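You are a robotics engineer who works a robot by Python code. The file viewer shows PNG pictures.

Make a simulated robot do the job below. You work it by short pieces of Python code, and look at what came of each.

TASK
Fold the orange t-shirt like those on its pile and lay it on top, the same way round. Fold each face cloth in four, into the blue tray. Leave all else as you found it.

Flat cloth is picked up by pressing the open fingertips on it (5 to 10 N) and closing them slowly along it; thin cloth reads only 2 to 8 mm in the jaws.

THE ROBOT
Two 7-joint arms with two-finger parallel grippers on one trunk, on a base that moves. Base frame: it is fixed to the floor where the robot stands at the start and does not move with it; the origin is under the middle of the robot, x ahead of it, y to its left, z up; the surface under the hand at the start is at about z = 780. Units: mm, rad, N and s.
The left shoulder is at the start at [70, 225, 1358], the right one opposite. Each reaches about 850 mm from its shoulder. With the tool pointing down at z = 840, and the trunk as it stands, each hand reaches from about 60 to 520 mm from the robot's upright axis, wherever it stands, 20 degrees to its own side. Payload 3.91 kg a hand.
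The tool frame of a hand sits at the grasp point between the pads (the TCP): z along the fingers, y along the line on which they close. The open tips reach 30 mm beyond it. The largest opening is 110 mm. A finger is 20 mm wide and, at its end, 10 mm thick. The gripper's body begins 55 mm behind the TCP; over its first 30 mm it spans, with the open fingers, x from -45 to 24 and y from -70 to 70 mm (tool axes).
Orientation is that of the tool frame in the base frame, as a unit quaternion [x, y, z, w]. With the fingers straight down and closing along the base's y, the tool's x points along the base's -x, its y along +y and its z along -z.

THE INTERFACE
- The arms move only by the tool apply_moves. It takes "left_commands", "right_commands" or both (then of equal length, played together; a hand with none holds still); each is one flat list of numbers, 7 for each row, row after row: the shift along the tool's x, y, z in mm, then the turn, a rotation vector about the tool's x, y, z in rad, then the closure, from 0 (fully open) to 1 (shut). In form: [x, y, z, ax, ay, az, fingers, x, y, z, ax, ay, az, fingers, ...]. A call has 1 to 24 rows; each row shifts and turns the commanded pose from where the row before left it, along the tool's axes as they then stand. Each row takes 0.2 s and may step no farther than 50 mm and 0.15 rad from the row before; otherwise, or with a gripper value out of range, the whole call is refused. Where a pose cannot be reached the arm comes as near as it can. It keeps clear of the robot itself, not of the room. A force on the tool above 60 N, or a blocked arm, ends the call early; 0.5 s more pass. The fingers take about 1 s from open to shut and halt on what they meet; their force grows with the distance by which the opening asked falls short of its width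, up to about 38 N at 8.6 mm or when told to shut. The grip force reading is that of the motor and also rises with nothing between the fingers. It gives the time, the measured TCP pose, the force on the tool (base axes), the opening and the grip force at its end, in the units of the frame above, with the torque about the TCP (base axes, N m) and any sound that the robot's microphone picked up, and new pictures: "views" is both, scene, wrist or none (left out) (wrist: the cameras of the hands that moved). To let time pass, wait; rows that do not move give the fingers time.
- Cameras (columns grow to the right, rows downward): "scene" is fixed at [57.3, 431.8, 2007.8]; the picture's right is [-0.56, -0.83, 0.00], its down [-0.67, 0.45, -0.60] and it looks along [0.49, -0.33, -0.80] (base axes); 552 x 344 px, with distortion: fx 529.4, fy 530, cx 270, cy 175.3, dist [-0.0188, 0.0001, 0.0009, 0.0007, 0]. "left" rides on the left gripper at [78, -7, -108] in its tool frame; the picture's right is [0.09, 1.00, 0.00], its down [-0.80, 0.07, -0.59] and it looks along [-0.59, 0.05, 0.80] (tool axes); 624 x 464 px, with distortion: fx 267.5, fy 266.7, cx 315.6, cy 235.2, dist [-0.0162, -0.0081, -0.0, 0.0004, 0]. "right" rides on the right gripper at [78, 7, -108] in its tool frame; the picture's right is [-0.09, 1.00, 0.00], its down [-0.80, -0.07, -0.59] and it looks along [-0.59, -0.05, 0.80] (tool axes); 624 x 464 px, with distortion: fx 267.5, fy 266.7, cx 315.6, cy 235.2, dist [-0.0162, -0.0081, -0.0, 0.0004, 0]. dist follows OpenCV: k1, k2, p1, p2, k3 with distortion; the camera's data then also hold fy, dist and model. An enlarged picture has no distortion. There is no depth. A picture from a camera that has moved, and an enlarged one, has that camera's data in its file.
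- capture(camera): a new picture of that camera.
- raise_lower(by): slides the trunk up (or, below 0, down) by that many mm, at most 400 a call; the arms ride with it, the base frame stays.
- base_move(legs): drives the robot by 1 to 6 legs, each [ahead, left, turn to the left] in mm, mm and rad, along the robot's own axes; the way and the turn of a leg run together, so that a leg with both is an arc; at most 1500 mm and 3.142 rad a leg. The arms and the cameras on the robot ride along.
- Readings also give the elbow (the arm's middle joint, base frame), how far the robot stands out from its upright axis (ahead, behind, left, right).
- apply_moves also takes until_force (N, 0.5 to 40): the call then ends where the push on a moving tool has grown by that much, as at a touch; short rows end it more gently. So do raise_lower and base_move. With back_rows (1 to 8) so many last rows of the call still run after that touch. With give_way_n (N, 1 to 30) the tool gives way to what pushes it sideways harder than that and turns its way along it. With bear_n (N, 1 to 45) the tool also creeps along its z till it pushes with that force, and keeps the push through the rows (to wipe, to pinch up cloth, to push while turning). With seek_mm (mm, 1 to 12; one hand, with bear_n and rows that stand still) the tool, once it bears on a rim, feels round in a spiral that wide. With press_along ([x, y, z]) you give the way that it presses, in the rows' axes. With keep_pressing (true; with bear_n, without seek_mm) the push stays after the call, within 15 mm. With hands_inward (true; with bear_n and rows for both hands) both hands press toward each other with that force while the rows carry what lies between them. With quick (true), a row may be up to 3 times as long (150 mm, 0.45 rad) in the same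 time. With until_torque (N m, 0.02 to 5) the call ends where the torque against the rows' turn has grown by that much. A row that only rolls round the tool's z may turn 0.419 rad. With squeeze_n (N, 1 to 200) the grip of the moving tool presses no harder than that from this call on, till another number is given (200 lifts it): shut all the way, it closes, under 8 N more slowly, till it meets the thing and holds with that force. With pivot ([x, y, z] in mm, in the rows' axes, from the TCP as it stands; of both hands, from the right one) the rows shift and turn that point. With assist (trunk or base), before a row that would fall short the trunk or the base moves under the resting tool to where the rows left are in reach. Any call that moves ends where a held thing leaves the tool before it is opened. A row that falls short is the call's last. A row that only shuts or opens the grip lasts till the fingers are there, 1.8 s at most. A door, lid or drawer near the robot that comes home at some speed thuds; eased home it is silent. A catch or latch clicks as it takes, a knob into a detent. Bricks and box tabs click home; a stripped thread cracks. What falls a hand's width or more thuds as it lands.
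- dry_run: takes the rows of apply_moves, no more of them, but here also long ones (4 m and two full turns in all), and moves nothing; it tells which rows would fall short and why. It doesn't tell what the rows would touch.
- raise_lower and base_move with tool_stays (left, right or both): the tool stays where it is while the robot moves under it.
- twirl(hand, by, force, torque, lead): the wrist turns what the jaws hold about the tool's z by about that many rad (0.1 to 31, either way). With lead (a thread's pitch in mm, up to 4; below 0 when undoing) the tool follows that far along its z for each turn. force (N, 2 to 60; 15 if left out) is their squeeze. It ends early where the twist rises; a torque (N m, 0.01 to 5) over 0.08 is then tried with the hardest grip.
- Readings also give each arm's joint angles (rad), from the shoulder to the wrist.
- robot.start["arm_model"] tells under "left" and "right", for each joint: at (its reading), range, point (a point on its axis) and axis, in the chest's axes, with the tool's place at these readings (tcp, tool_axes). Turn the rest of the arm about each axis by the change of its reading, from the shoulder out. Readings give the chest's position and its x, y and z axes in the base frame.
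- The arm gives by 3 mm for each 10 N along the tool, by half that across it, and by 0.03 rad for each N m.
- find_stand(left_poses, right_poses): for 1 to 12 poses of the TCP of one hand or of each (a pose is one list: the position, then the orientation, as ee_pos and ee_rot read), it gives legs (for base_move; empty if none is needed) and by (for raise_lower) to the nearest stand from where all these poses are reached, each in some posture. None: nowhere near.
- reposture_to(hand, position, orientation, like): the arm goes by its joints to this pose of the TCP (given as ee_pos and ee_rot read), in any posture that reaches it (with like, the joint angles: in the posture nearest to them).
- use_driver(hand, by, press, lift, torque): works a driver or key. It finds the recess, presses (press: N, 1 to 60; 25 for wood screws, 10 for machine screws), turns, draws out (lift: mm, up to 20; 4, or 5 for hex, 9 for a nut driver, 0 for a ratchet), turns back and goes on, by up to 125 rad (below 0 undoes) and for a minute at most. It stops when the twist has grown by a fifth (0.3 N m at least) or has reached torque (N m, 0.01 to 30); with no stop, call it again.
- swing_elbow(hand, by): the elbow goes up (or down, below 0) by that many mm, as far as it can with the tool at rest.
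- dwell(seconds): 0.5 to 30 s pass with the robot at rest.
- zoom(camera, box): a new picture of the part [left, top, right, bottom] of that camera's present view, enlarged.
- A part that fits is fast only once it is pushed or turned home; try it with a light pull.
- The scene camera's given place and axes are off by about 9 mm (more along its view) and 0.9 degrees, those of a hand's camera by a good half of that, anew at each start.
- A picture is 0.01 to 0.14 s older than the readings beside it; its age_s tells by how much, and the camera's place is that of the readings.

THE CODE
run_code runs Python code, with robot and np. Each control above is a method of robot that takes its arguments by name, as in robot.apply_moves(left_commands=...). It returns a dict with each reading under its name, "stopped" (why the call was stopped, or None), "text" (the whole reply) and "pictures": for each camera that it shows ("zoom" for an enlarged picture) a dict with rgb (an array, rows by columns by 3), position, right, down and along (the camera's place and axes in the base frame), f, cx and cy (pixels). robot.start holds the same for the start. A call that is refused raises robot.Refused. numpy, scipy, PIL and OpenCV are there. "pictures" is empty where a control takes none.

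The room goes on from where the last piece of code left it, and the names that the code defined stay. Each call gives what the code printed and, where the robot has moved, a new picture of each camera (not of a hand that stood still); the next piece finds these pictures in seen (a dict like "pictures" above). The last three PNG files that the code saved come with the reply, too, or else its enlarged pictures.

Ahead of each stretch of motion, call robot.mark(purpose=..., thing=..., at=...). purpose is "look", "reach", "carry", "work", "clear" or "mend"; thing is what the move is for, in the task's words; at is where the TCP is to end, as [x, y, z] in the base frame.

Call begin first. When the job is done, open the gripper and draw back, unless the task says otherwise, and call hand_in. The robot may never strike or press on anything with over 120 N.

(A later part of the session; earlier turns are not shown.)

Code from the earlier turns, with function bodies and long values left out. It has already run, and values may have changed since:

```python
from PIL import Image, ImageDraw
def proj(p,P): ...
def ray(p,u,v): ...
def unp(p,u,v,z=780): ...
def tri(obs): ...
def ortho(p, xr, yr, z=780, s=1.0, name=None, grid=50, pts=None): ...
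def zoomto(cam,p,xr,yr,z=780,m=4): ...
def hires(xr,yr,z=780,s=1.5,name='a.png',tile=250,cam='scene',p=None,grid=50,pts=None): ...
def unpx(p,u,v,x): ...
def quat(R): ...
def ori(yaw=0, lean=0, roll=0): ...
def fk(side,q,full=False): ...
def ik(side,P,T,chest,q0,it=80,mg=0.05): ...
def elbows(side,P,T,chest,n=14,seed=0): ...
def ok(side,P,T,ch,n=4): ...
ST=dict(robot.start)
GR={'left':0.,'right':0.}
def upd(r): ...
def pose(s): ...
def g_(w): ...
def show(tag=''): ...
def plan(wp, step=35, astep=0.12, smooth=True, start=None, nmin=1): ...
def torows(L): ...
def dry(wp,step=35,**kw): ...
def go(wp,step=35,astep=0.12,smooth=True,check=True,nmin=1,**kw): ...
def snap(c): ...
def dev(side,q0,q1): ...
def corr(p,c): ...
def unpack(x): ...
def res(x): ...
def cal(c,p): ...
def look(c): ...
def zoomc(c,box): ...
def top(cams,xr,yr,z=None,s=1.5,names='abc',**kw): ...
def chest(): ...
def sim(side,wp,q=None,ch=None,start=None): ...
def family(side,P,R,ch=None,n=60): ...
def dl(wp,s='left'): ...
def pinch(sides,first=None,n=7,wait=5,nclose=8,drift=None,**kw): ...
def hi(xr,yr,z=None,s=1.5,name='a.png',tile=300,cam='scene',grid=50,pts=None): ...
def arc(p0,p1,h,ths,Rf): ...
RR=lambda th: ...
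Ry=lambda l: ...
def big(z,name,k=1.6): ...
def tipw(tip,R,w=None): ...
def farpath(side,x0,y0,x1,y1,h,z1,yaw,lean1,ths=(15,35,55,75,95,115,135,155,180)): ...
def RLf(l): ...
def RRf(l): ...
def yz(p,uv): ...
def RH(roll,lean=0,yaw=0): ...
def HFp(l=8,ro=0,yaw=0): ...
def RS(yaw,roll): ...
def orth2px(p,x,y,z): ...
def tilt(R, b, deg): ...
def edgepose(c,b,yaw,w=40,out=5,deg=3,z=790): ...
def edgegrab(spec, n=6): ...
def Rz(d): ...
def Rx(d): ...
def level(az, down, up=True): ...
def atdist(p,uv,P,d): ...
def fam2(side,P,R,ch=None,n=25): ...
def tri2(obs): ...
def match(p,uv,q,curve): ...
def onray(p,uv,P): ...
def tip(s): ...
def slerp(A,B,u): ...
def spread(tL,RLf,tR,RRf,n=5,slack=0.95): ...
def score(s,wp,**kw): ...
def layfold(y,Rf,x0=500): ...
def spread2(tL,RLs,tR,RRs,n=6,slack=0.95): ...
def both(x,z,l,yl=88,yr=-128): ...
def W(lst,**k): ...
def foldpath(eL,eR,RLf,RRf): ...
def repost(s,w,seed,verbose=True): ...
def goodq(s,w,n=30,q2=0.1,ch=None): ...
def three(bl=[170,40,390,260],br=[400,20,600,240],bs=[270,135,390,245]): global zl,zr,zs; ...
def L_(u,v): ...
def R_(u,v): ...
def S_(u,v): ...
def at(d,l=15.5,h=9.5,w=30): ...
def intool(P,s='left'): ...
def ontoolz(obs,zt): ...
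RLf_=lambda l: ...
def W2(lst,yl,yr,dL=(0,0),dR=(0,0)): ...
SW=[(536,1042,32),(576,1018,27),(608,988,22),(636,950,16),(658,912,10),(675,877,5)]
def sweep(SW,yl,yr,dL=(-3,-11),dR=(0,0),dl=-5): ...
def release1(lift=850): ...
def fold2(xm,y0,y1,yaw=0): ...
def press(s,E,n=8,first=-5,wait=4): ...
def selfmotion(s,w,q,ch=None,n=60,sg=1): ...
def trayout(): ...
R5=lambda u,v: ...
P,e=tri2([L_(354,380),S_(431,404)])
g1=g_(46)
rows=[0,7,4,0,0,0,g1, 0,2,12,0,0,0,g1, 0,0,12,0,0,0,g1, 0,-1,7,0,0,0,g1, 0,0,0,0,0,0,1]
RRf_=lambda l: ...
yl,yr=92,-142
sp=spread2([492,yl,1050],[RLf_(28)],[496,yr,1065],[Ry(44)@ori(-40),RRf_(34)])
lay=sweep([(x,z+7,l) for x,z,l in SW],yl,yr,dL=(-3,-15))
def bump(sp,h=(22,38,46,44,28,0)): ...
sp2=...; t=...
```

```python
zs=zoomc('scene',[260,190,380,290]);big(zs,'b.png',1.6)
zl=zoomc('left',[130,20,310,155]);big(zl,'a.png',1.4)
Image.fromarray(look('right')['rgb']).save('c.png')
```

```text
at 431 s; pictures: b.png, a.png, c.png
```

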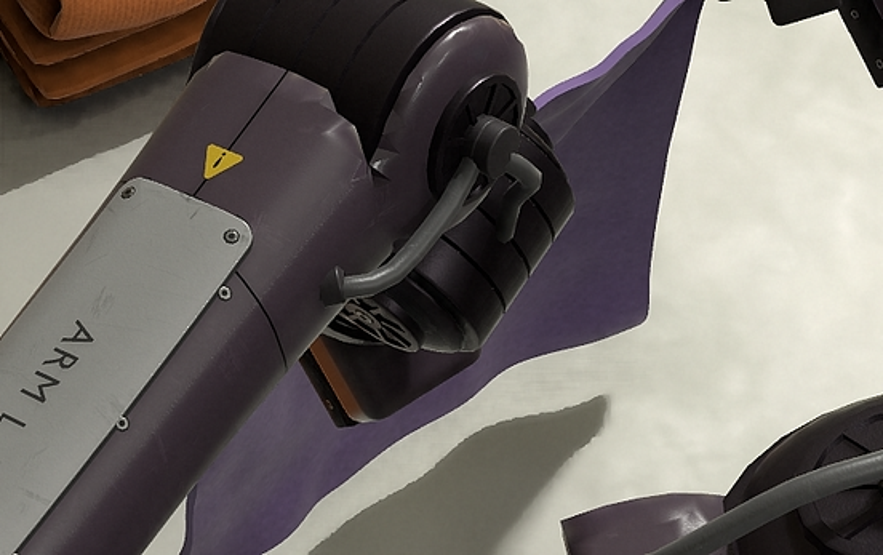

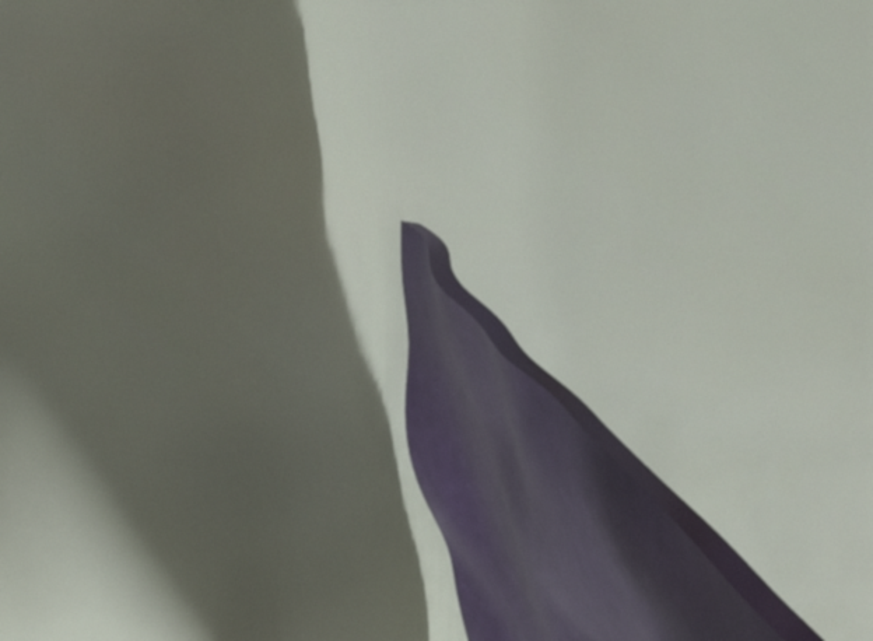

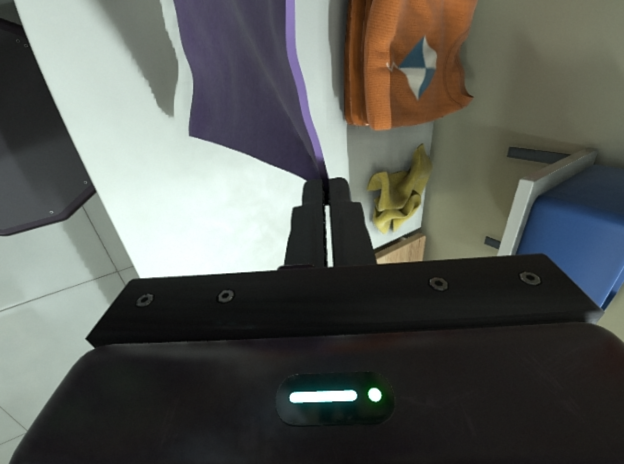

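```python
pr=look('right');pl=look('left');ps=look('scene')
print('BR',tri2([S_(647,321),(pr,189,136)]),tri2([(pl,223,245),(pr,189,136)]),tip('right'))
z2=zoomc('scene',[255,270,315,310]);big(z2,'b.png',1.6)
print('BL',tri2([(ps,274.5,298),(zl,408/1.4,222/1.4)]),tip('left'))
```

```text
BR (array([ 465.8, -123.1,  838.4]), [0.2, 0.2]) (array([ 469.8, -125.2,  820.9]), [1.1, 1.5]) [ 496.  -142.4 1064.4]
BL (array([492.6, 117.6, 790.8]), [2.7, 19.6]) [ 492.3   91.1 1049.7]
at 431 s; pictures: b.png
```

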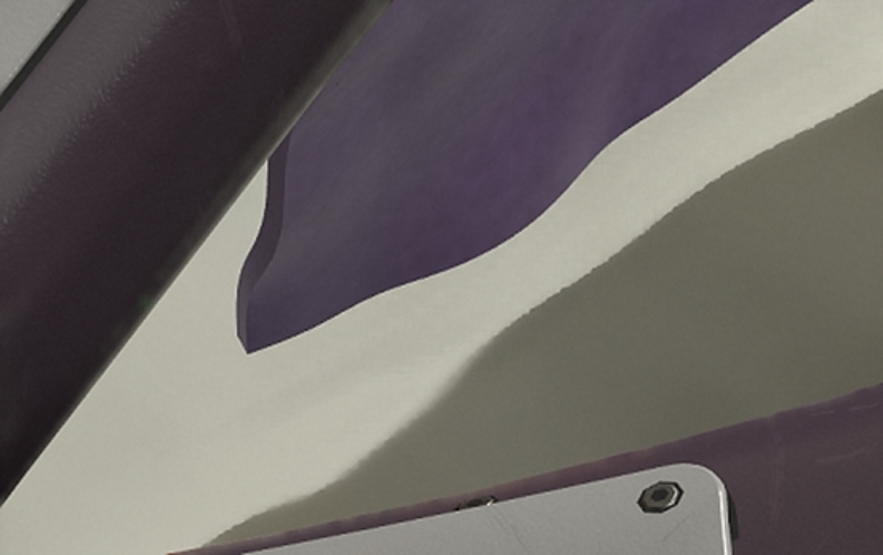

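```python
print(tri2([(z2,245/1.6,350/1.6),(zl,408/1.4,222/1.4)]))
d=np.array([.3,-.6,1])
sR=unp(pr,171,116,782);print(sR,unp(*S_(607,395),782))
best=min((np.linalg.norm(unp(pr,189,136,z)-(sR+d*(z-782))),z) for z in np.arange(785,880));print(best,unp(pr,189,136,best[1]))
zl2=zoomc('left',[140,0,260,90]);big(zl2,'a.png',1.4)
z3=zoomc('scene',[235,285,295,325]);big(z3,'b.png',1.6)
```

```text
(array([489.4, 125.7, 822.5]), [8.1, 7.3])
[ 459.9 -102.9  782. ] [ 465.9 -109.   782. ]
(np.float64(2.4167213601993343), np.int64(818)) [ 468.5 -125.5  818. ]
at 431 s; pictures: a.png, b.png
```

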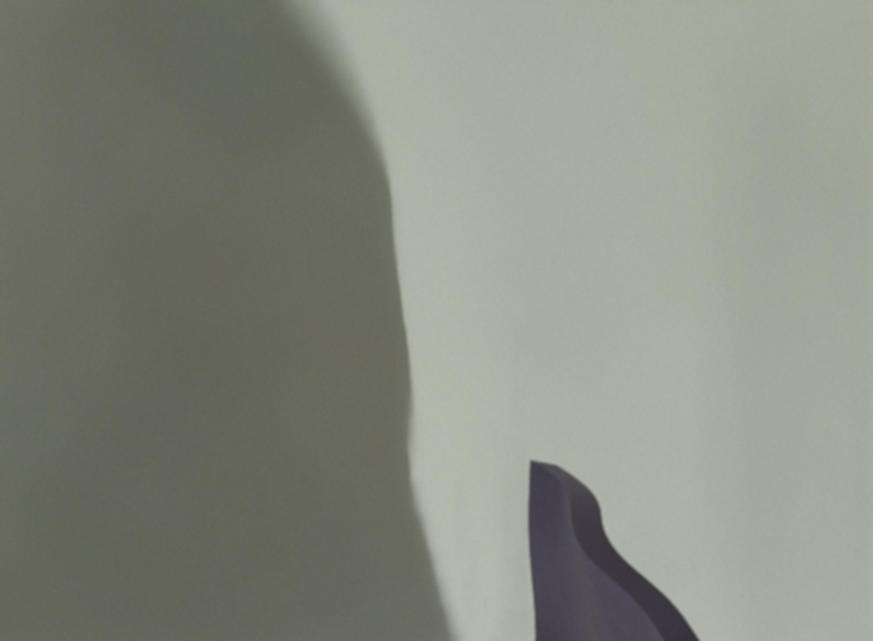

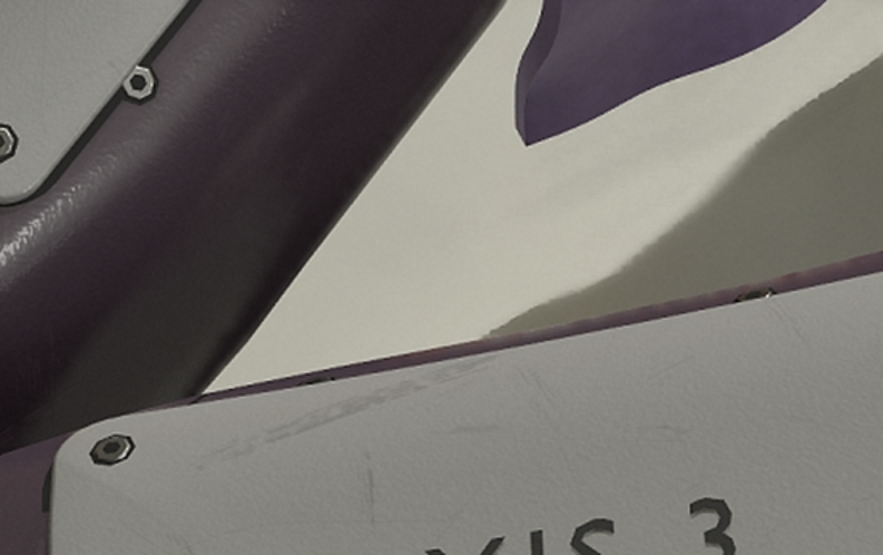

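```python
sL=unp(zl2,388/1.4,180/1.4,782);ob=(zl2,535/1.4,462/1.4)
best=min((np.linalg.norm(unp(*ob,z)-(sL+d*(z-782))),z) for z in np.arange(785,880));print(best,unp(*ob,best[1]))
dz=-15-np.clip(best[1]-819,4,16);print(dz)
SW2=[(520,1052,32),(545,1034,30),(578,1012,26),(608,983,21),(636,946,16),(658,910,10),(672,877,5)]
lay=sweep(SW2,yl,yr,dL=(-6,dz))
robot.mark(purpose='work',thing='purple face cloth',at=[float(x) for x in lay['left'][-1][0]])
r=go(lay,step=44,astep=.14);show()
top(['left','right'],(460,720),(-200,160),s=2.4,names='ac',grid=50,z=785)
hi((460,720),(-200,160),s=2.4,name='b.png',z=785)
```

```text
(np.float64(6.467320362308563), np.int64(829)) [490.5 128.7 829. ]
-25
 t 433.6 stop None base [95.6, -93.1, -0.002] chest [ 103.8  -91.  1378.1]
   left [664.9  93.6 892.2] z-axis [0.09, -0.06, -0.99] w 2.9 gf 38.4 F [1.7, -2.8, -3.1] elb [407.0, 258.0, 1246.0] q [1.05, 0.5, -1.4, 1.04, -1.13, -0.32, 0.4]
   right [ 673.5 -144.5  907.6] z-axis [0.09, 0.11, -0.99] w 2.1 gf 28.9 F [-0.8, 1.5, 0.8] elb [321.0, -283.0, 1123.0] q [0.48, -0.1, -0.2, 1.07, -0.58, -1.42, 2.37]
at 434 s; pictures: scene, right, left, a.png, c.png, b.png
```

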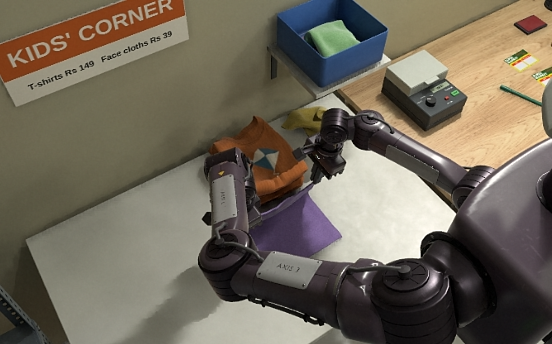

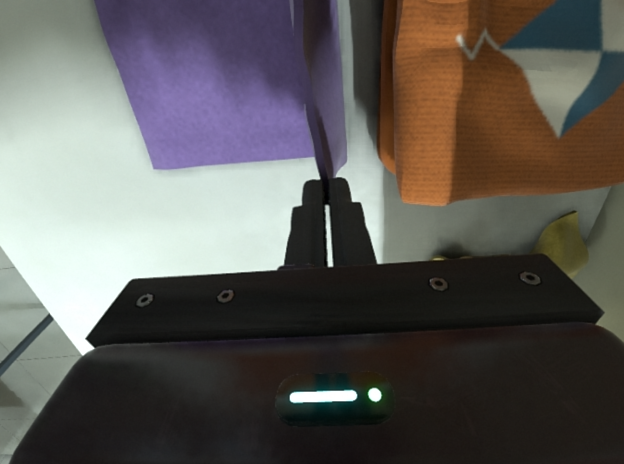

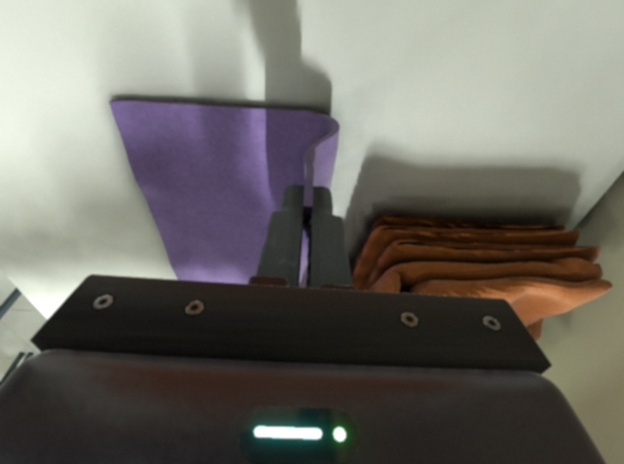

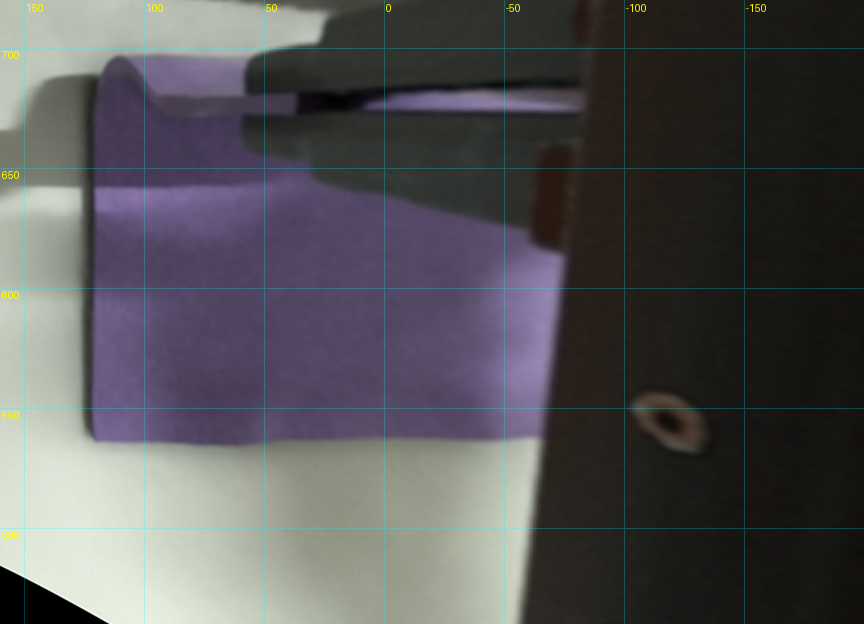

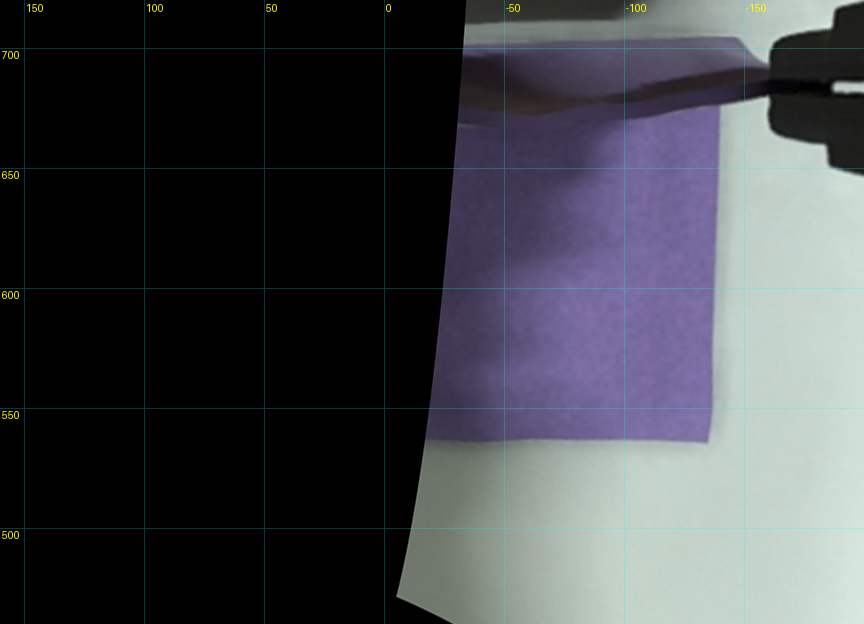

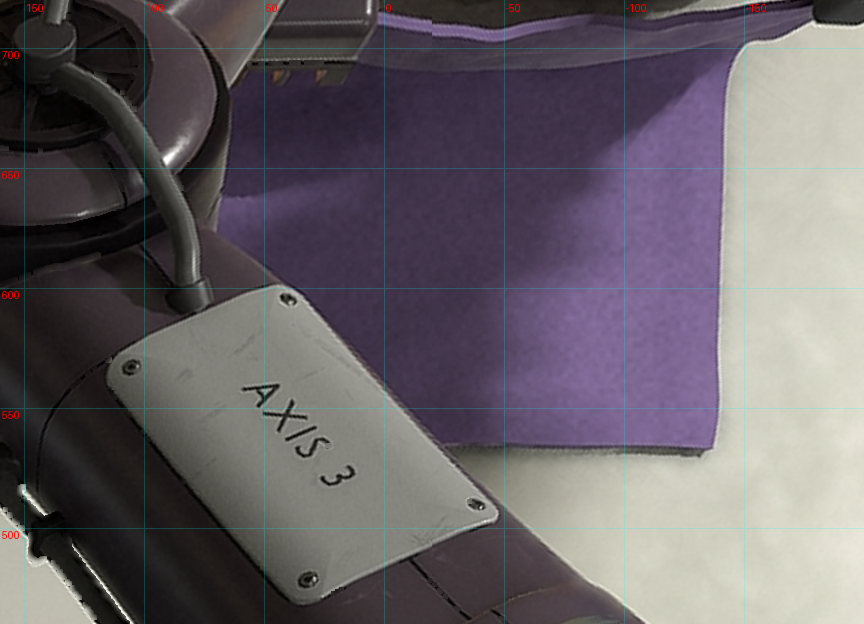

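```python
fp=foldpath((571,105),(558,-130),RLf_,RRf_)
for s in fp: print(score(s,fp[s]))
robot.mark(purpose='work',thing='purple face cloth',at=[float(x) for x in fp['left'][-1][0]])
r=go(fp,step=20);show()
top(['left','right'],(480,720),(-200,160),s=2.4,names='ac',grid=50,z=788)
hi((480,720),(-200,160),s=2.4,name='b.png',z=788)
```

```text
err 0 marg 0.33(j5) q2min 0.49 elbY 254..345 end [0.74, 0.85, -1.63, 1.6, -0.26, -0.67, 0.22]
err 0 marg 0.30(j2) q2min -0.10 elbY -413..-283 end [0.17, 0.38, -0.97, 1.52, 0.01, -0.95, 2.57]
 t 437.4 stop None base [95.5, -93.1, 0.0] chest [ 101.5  -91.1 1378.6]
   left [556.3 106.  825.4] z-axis [0.46, -0.05, -0.88] w 2.9 gf 37.9 F [-2.1, -2.7, -0.8] elb [312.0, 345.0, 1223.0] q [0.75, 0.85, -1.64, 1.61, -0.28, -0.68, 0.24]
   right [ 541.  -132.5  824.1] z-axis [0.47, 0.1, -0.88] w 2.1 gf 28.3 F [-0.6, 0.8, 0.7] elb [223.0, -412.0, 1099.0] q [0.16, 0.37, -0.96, 1.53, 0.03, -0.95, 2.55]
at 437 s; pictures: scene, right, left, a.png, c.png, b.png
```

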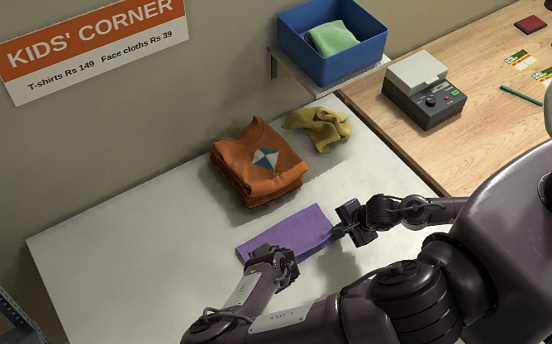

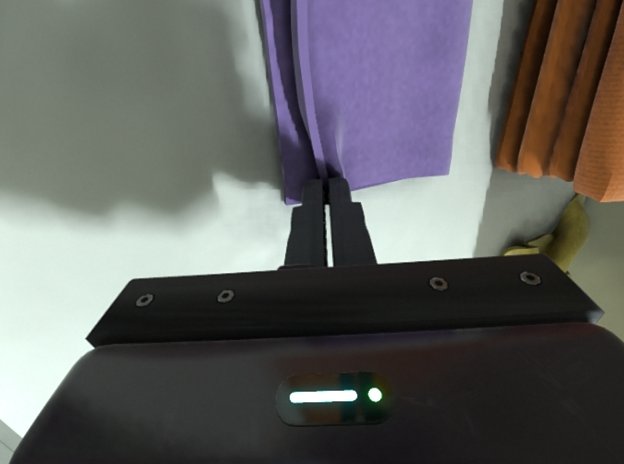

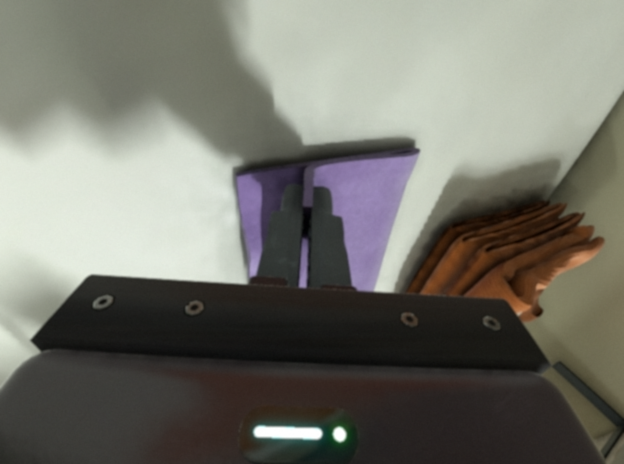

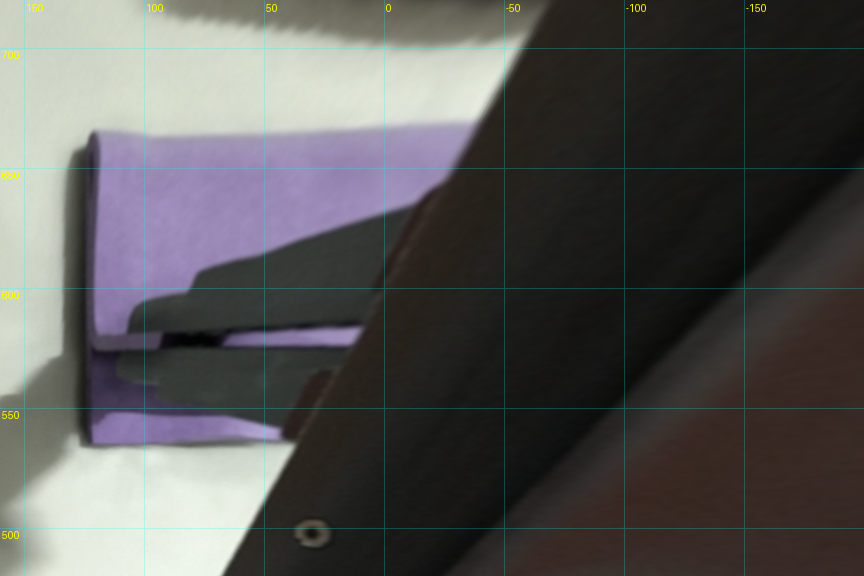

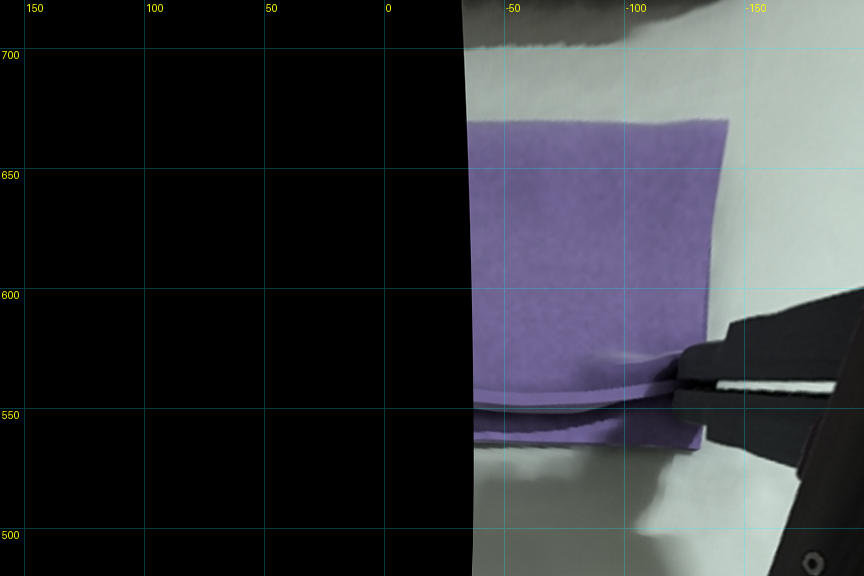

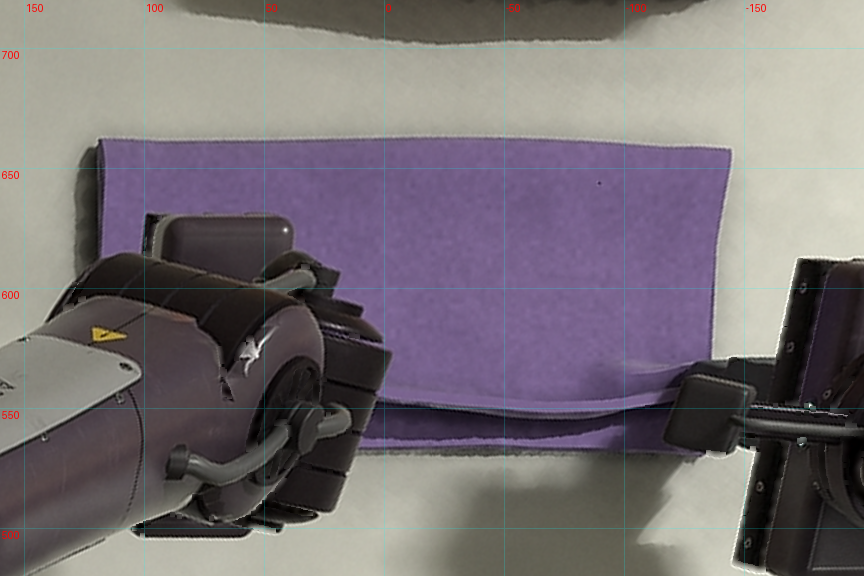

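```python
def release2(dx=-7,lift=850):
    wp={}
    for s in('left','right'):
        t=tip(s)+[dx,0,0];R=pose(s)[1];R2=slerp(R,ori(90 if R[1,0]<0 else -90),.4)
        wp[s]=[tipw(t,R,None),tipw(t+[1,0,1],R,7),tipw(t+[2,0,4],R,26),tipw(t+[-22,0,4],R2,30),tipw(t+[-48,0,5],R2,32),tipw([t[0]-55,t[1],lift],R2,36)]
    return wp
wp=release2()
robot.mark(purpose='work',thing='purple face cloth',at=[float(x) for x in wp['left'][0][0]])
go({s:wp[s][:1] for s in wp},step=12)
robot.mark(purpose='clear',thing='purple face cloth',at=[float(x) for x in wp['left'][-1][0]])
r=go({s:wp[s][1:] for s in wp},step=12,astep=.06);show()
top(['left','right'],(480,720),(-200,160),s=2.4,names='ac',grid=50,z=788)
hi((480,720),(-200,160),s=2.4,name='b.png',z=788)
```

```text
t 440.8 stop None base [95.6, -93.1, 0.0] chest [ 101.3  -91.  1377.5]
   left [500.6 105.8 879.4] z-axis [0.28, -0.03, -0.96] w 36.4 gf 0.0 F [-0.5, -1.9, -1.0] elb [301.0, 366.0, 1242.0] q [0.77, 0.95, -1.48, 1.86, -0.78, -0.73, 0.54]
   right [ 484.4 -131.5  878.2] z-axis [0.29, 0.06, -0.96] w 36.7 gf 0.0 F [-0.9, 0.1, -0.5] elb [176.0, -400.0, 1089.0] q [-0.02, 0.32, -0.74, 1.79, -0.23, -1.3, 2.58]
at 441 s; pictures: scene, right, left, a.png, c.png, b.png
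```

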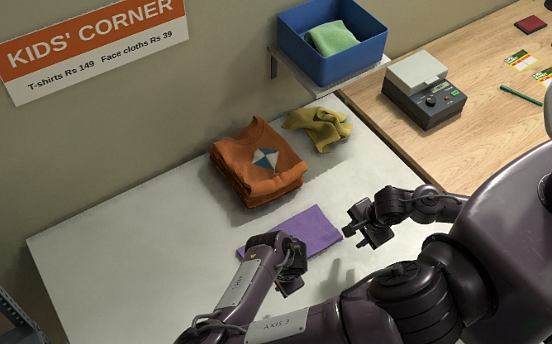

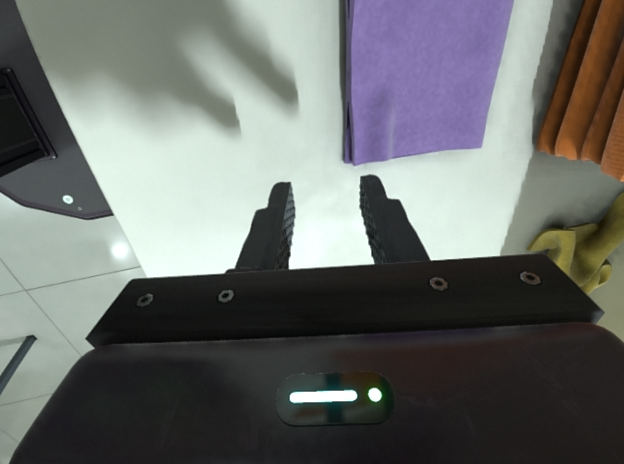

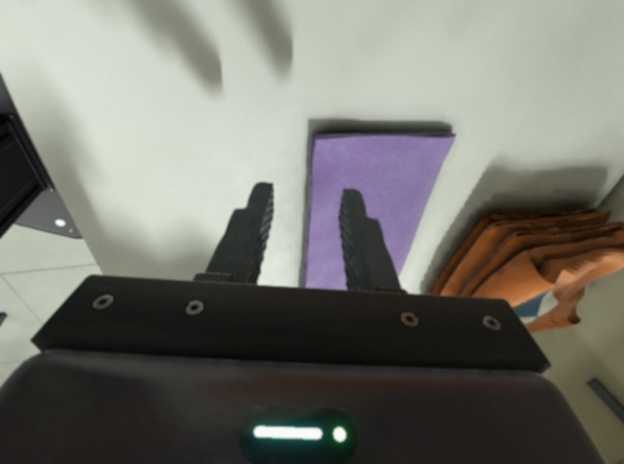

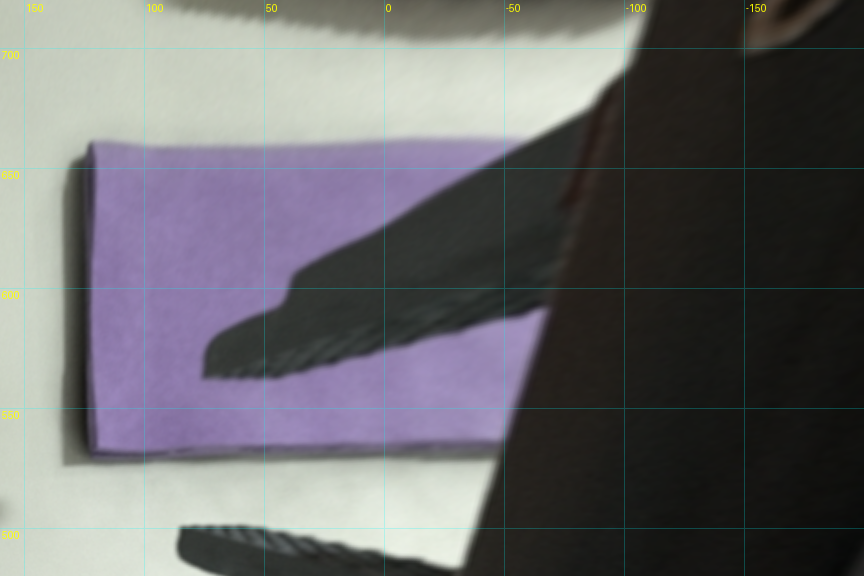

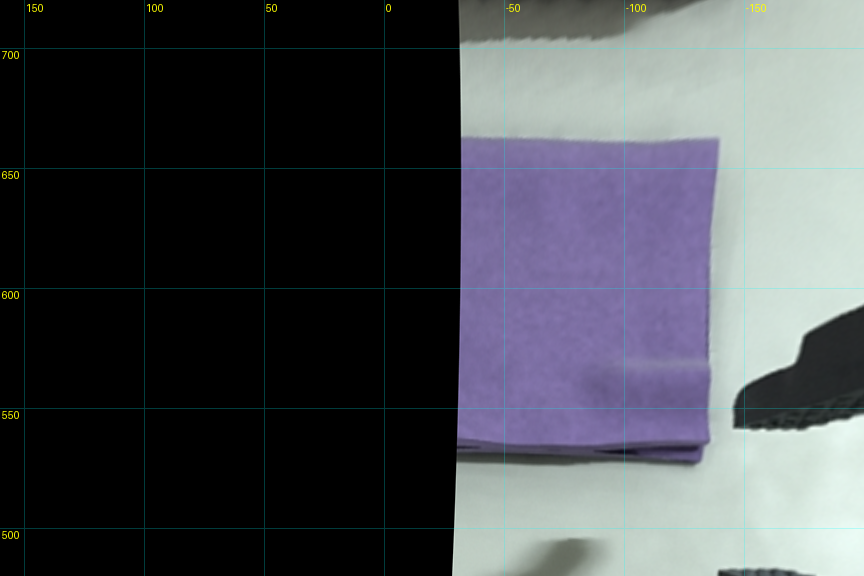

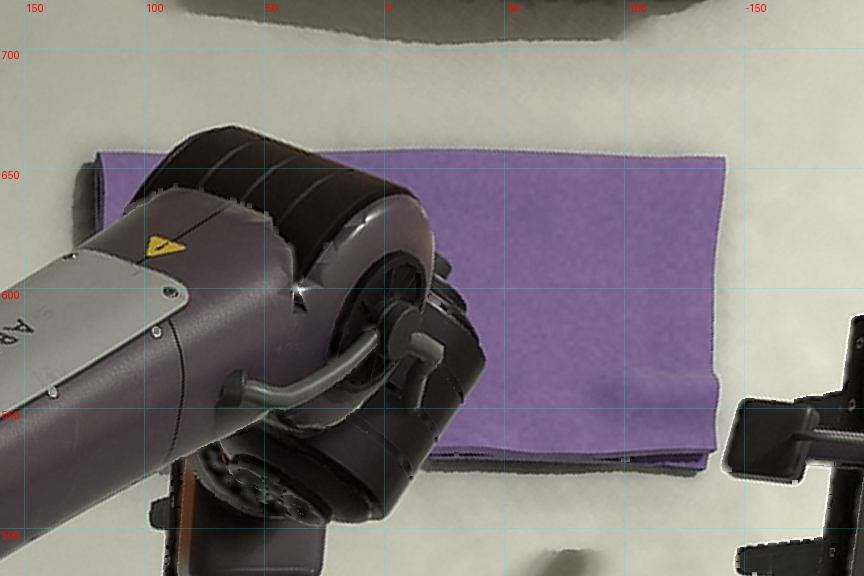

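```python
xm=593
E,bb=edgepose((xm,122),(0,-1),0,36,5,4,793)
pre={'left':[tipw([553,108,852],ori(-45,8),36),(E[0]+[0,0,24],E[1],36)],'right':[tipw([520,-230,885],ori(-45,16),40),tipw([570,-335,905],ori(0,16),44)]}
print(score('right',pre['right']))
robot.mark(purpose='reach',thing='purple face cloth',at=[float(x) for x in E[0]])
r=go(pre,step=35);show()
top(['left'],(500,700),(20,180),s=4,names='a',grid=25,z=790)
```

```text
err 0 marg 0.13(j5) q2min 0.24 elbY -398..-380 end [0.06, 0.27, 0.04, 1.72, -1.33, -1.29, 1.34]
 t 444.2 stop None base [95.6, -93.1, 0.0] chest [ 102.2  -92.  1378.1]
   left [592.5 108.2 847.1] z-axis [-0.01, -0.07, -1.0] w 36.4 gf 0.1 F [-0.6, -1.0, -2.3] elb [357.0, 277.0, 1194.0] q [0.77, 0.56, -1.11, 1.14, -1.2, -0.5, 1.87]
   right [ 560.8 -335.   934.2] z-axis [0.28, 0.0, -0.96] w 42.6 gf 0.1 F [-1.5, -1.7, 0.7] elb [195.0, -380.0, 1086.0] q [0.03, 0.2, 0.11, 1.74, -1.3, -1.34, 1.24]
at 444 s; pictures: scene, right, left, a.png
```

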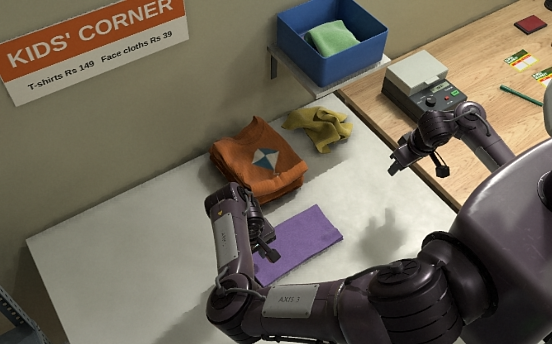

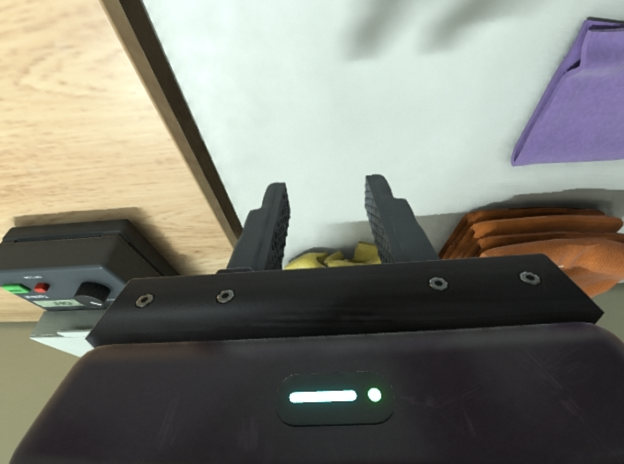

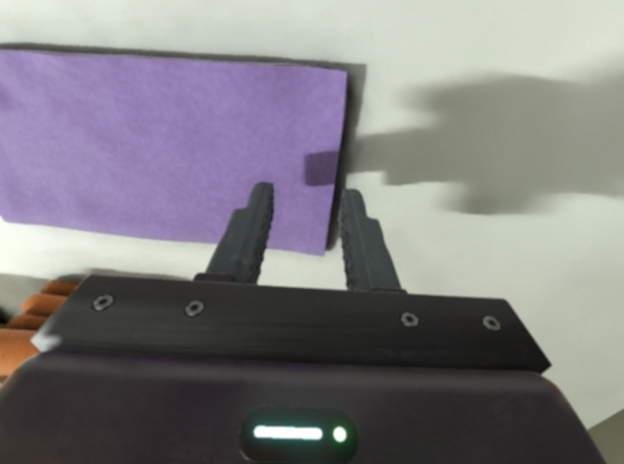

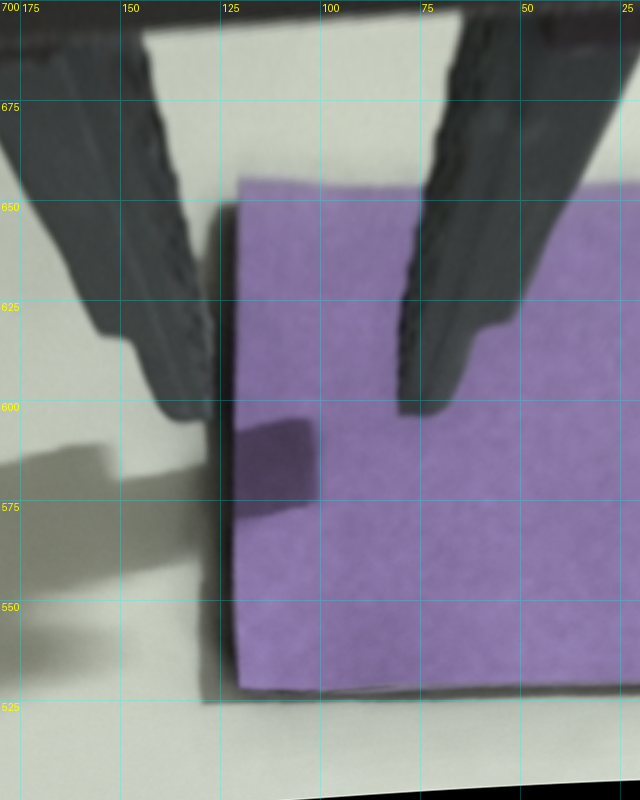

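```python
xm=591
E,bb=edgepose((xm,121.5),(0,-1),0,36,5,4,793)
r=press('left',E,n=7);print(pose('left')[0],ST['left_contact_force'])
r=pinch(['left'],drift={'left':bb*17},wait=0,nclose=5,n=6);show()
zl=zoomc('left',[220,70,400,210]);big(zl,'c.png',1.4)
if ST['left_grip_width']>5.5:
    F2=fold2(xm,90,-104)
    robot.mark(purpose='work',thing='purple face cloth',at=[float(x) for x in F2[-1][0]])
    r=go({'left':F2[:3]},step=20);show()
    zl=zoomc('left',[190,50,430,240]);big(zl,'a.png',1.4)
    zs=zoomc('scene',[260,190,360,270]);big(zs,'b.png',1.6)
```

```text
[591.7 107.8 813.4] [-0.2, 0.8, 7.6]
 t 448.0 stop None base [95.6, -93.1, 0.0] chest [ 101.   -92.2 1378.1]
   left [592.3  92.1 814.9] z-axis [0.01, -0.07, -1.0] w 6.8 gf 31.9 F [-0.9, -0.3, 5.7] elb [359.0, 256.0, 1182.0] q [0.74, 0.48, -1.14, 1.03, -1.1, -0.51, 1.8]
   right [ 560.9 -335.1  934.7] z-axis [0.28, -0.0, -0.96] w 42.6 gf 0.1 F [-1.6, -1.8, 1.0] elb [196.0, -380.0, 1086.0] q [0.03, 0.2, 0.1, 1.74, -1.3, -1.34, 1.24]
 t 450.8 stop None base [95.6, -93.1, 0.0] chest [ 102.3  -92.7 1378.1]
   left [587.8 -10.  898.6] z-axis [0.08, -0.03, -1.0] w 6.2 gf 29.9 F [-0.7, 0.1, -1.1] elb [378.0, 225.0, 1184.0] q [0.79, 0.37, -1.09, 1.28, -1.33, -0.74, 2.19]
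   right [ 561.3 -335.5  934.4] z-axis [0.28, -0.0, -0.96] w 42.6 gf 0.1 F [-1.4, -1.1, 1.7] elb [196.0, -380.0, 1086.0] q [0.03, 0.2, 0.11, 1.74, -1.3, -1.34, 1.24]
at 451 s; pictures: scene, left, c.png, a.png, b.png
```

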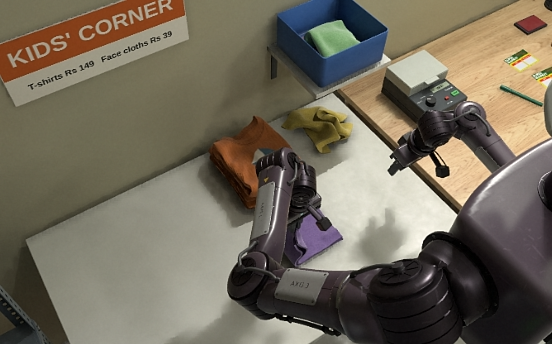

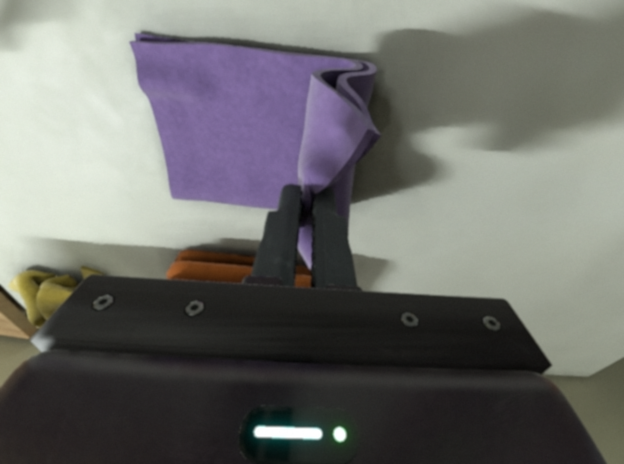

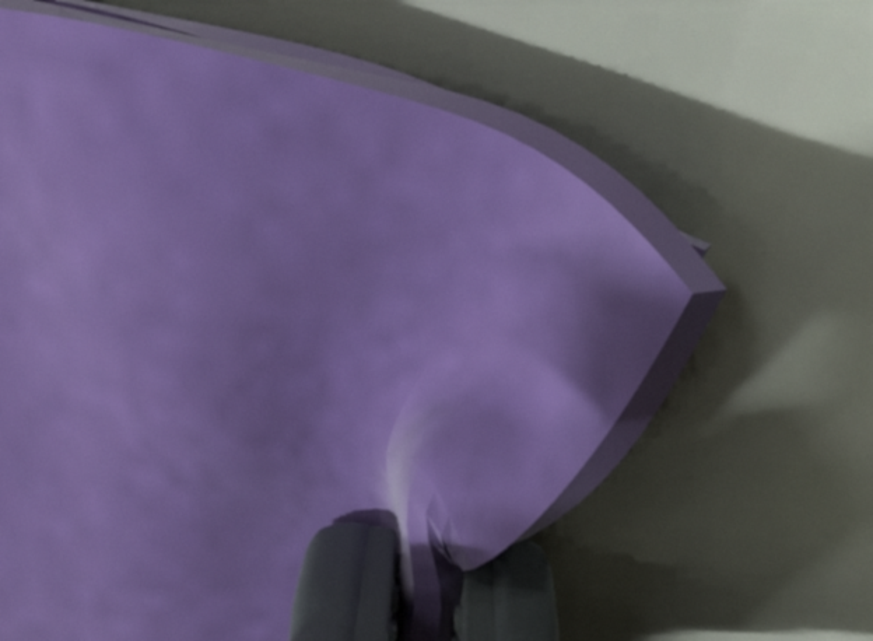

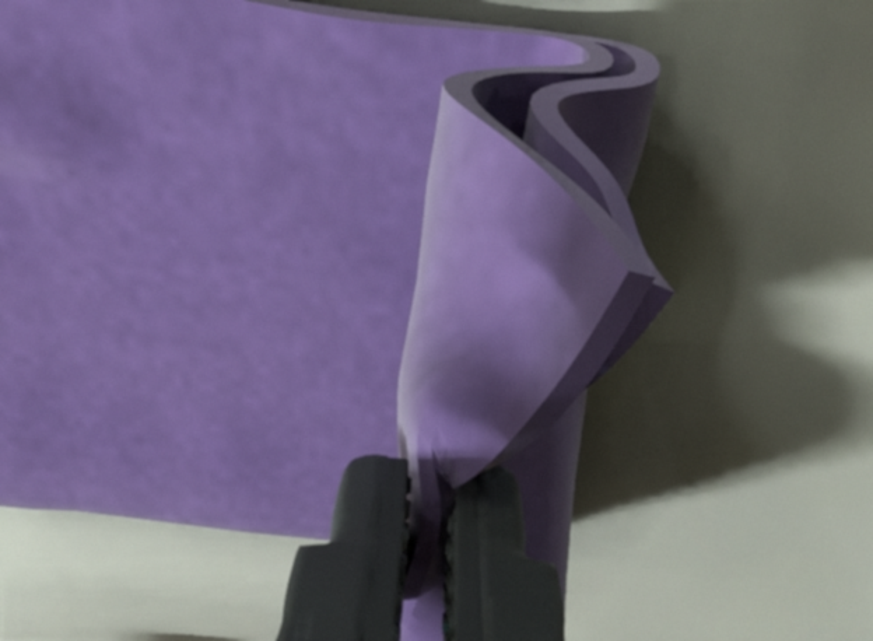

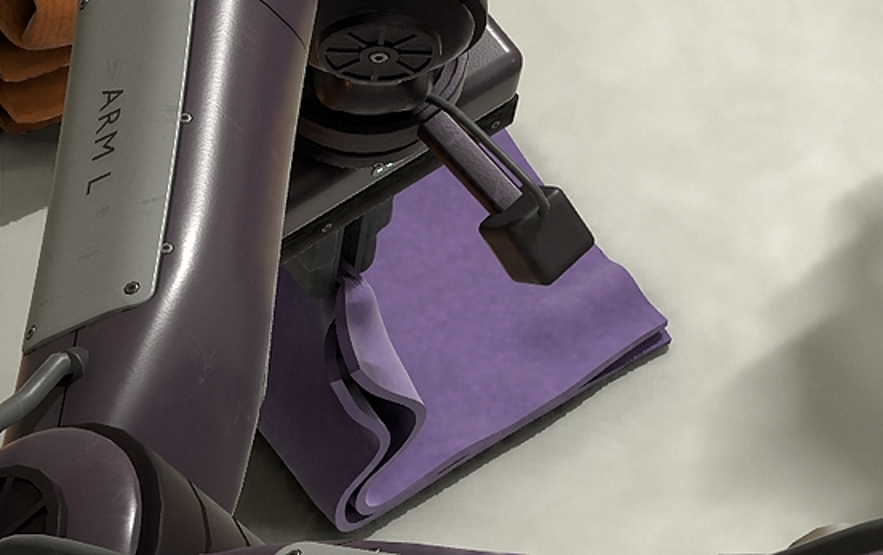

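```python
r=go({'left':F2[3:]},step=18);show()
zl=zoomc('left',[190,40,450,240]);big(zl,'a.png',1.4)
top(['left'],(500,700),(-200,40),s=3,names='c',grid=25,z=792)
zr=zoomc('right',[444,0,624,200]);big(zr,'b.png',1.4)
```

```text
t 452.7 stop None base [95.6, -93.1, 0.0] chest [ 102.4  -94.  1378.1]
   left [ 588.1 -104.6  835.2] z-axis [0.11, -0.0, -0.99] w 6.2 gf 30.1 F [-0.9, -3.0, -2.9] elb [387.0, 132.0, 1173.0] q [0.8, 0.06, -1.23, 0.91, -1.06, -0.79, 2.03]
   right [ 561.3 -336.3  934.1] z-axis [0.28, 0.0, -0.96] w 42.6 gf 0.1 F [-1.7, -0.6, 2.1] elb [196.0, -380.0, 1086.0] q [0.03, 0.2, 0.11, 1.74, -1.3, -1.34, 1.24]
at 453 s; pictures: scene, left, a.png, c.png, b.png
```

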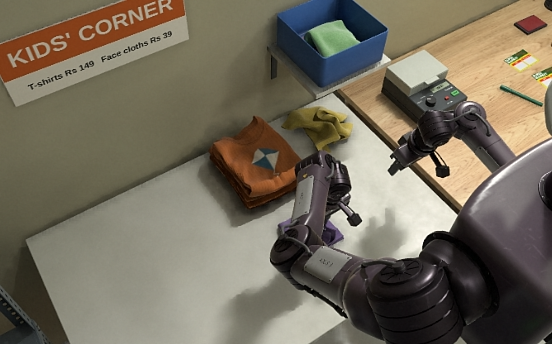

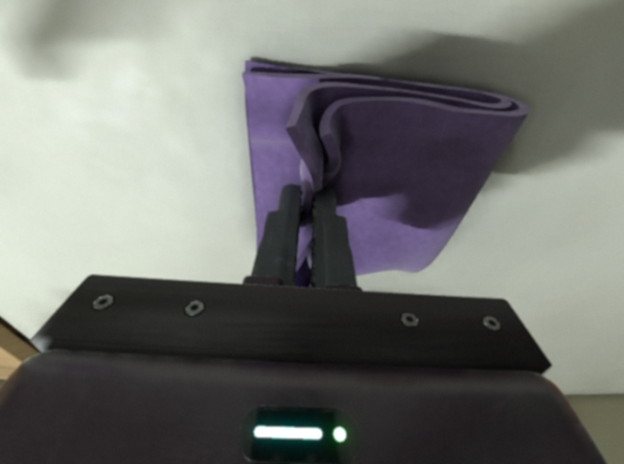

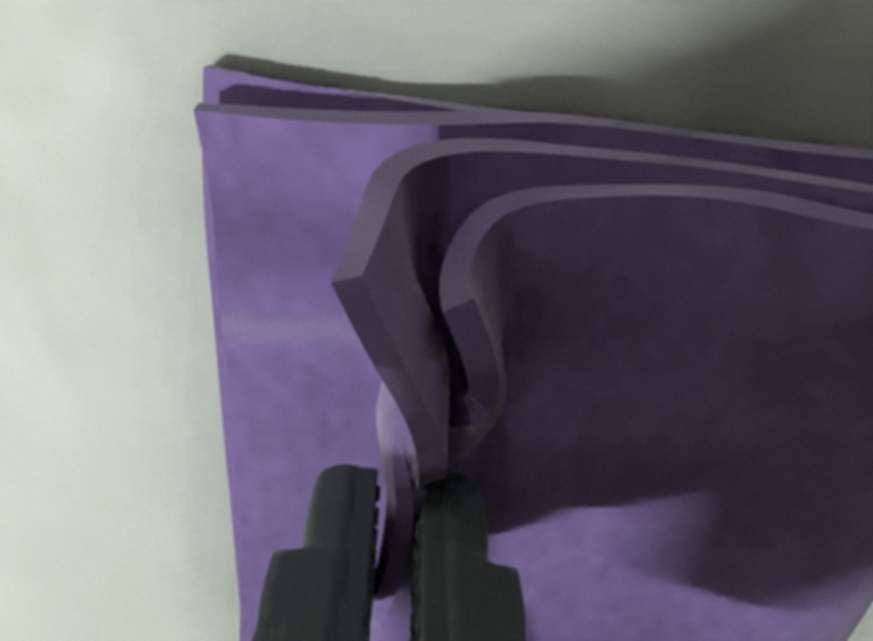

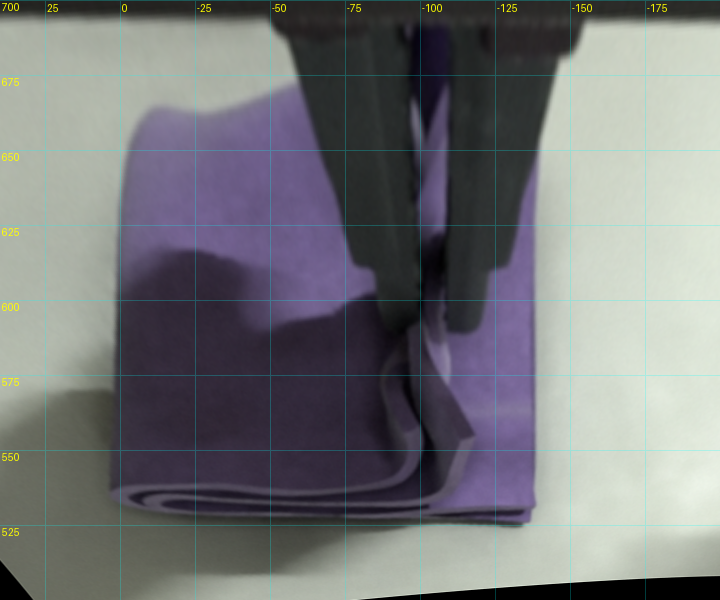

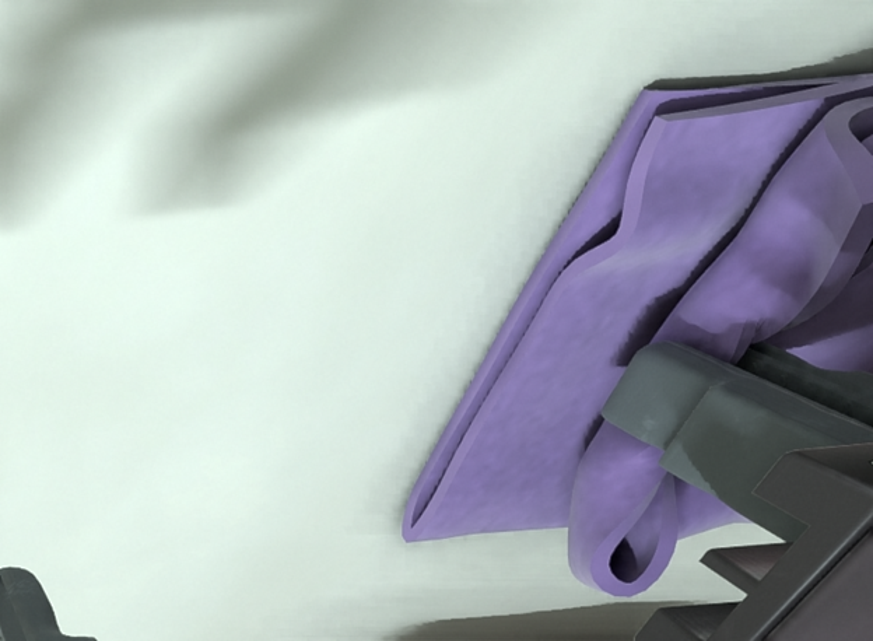

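```python
def stroke2(xm,y): return [tipw([xm,y-4,806],ori(0,6),None),tipw([xm,y-5,806],ori(0,6),10),tipw([xm,y-8,808],ori(0,6),30),tipw([xm,y-36,809],ori(0,8),30),tipw([xm,y-66,809],ori(0,10),30),tipw([xm-8,y-66,845],ori(0,13),32)]
strk=stroke2(xm,-104)
robot.mark(purpose='clear',thing='purple face cloth',at=[float(x) for x in strk[-1][0]])
r=go({'left':strk},step=12);show()
top(['left'],(500,700),(-200,40),s=3,names='c',grid=25,z=795)
zl=zoomc('left',[310,40,610,260]);big(zl,'a.png',1.5)
zr=zoomc('right',[424,0,624,200]);big(zr,'b.png',1.5)
```

```text
t 455.1 stop None base [95.5, -93.1, 0.0] chest [ 102.1  -93.7 1377.3]
   left [ 576.8 -169.8  874.5] z-axis [0.22, -0.0, -0.98] w 30.4 gf 0.2 F [-1.3, -4.3, -1.7] elb [387.0, 106.0, 1174.0] q [0.8, -0.03, -1.26, 1.01, -1.06, -0.94, 2.17]
   right [ 561.3 -336.3  934. ] z-axis [0.28, 0.0, -0.96] w 42.6 gf 0.0 F [-1.8, -0.3, 1.8] elb [196.0, -379.0, 1085.0] q [0.03, 0.2, 0.11, 1.74, -1.31, -1.34, 1.24]
at 455 s; pictures: scene, left, c.png, a.png, b.png
```

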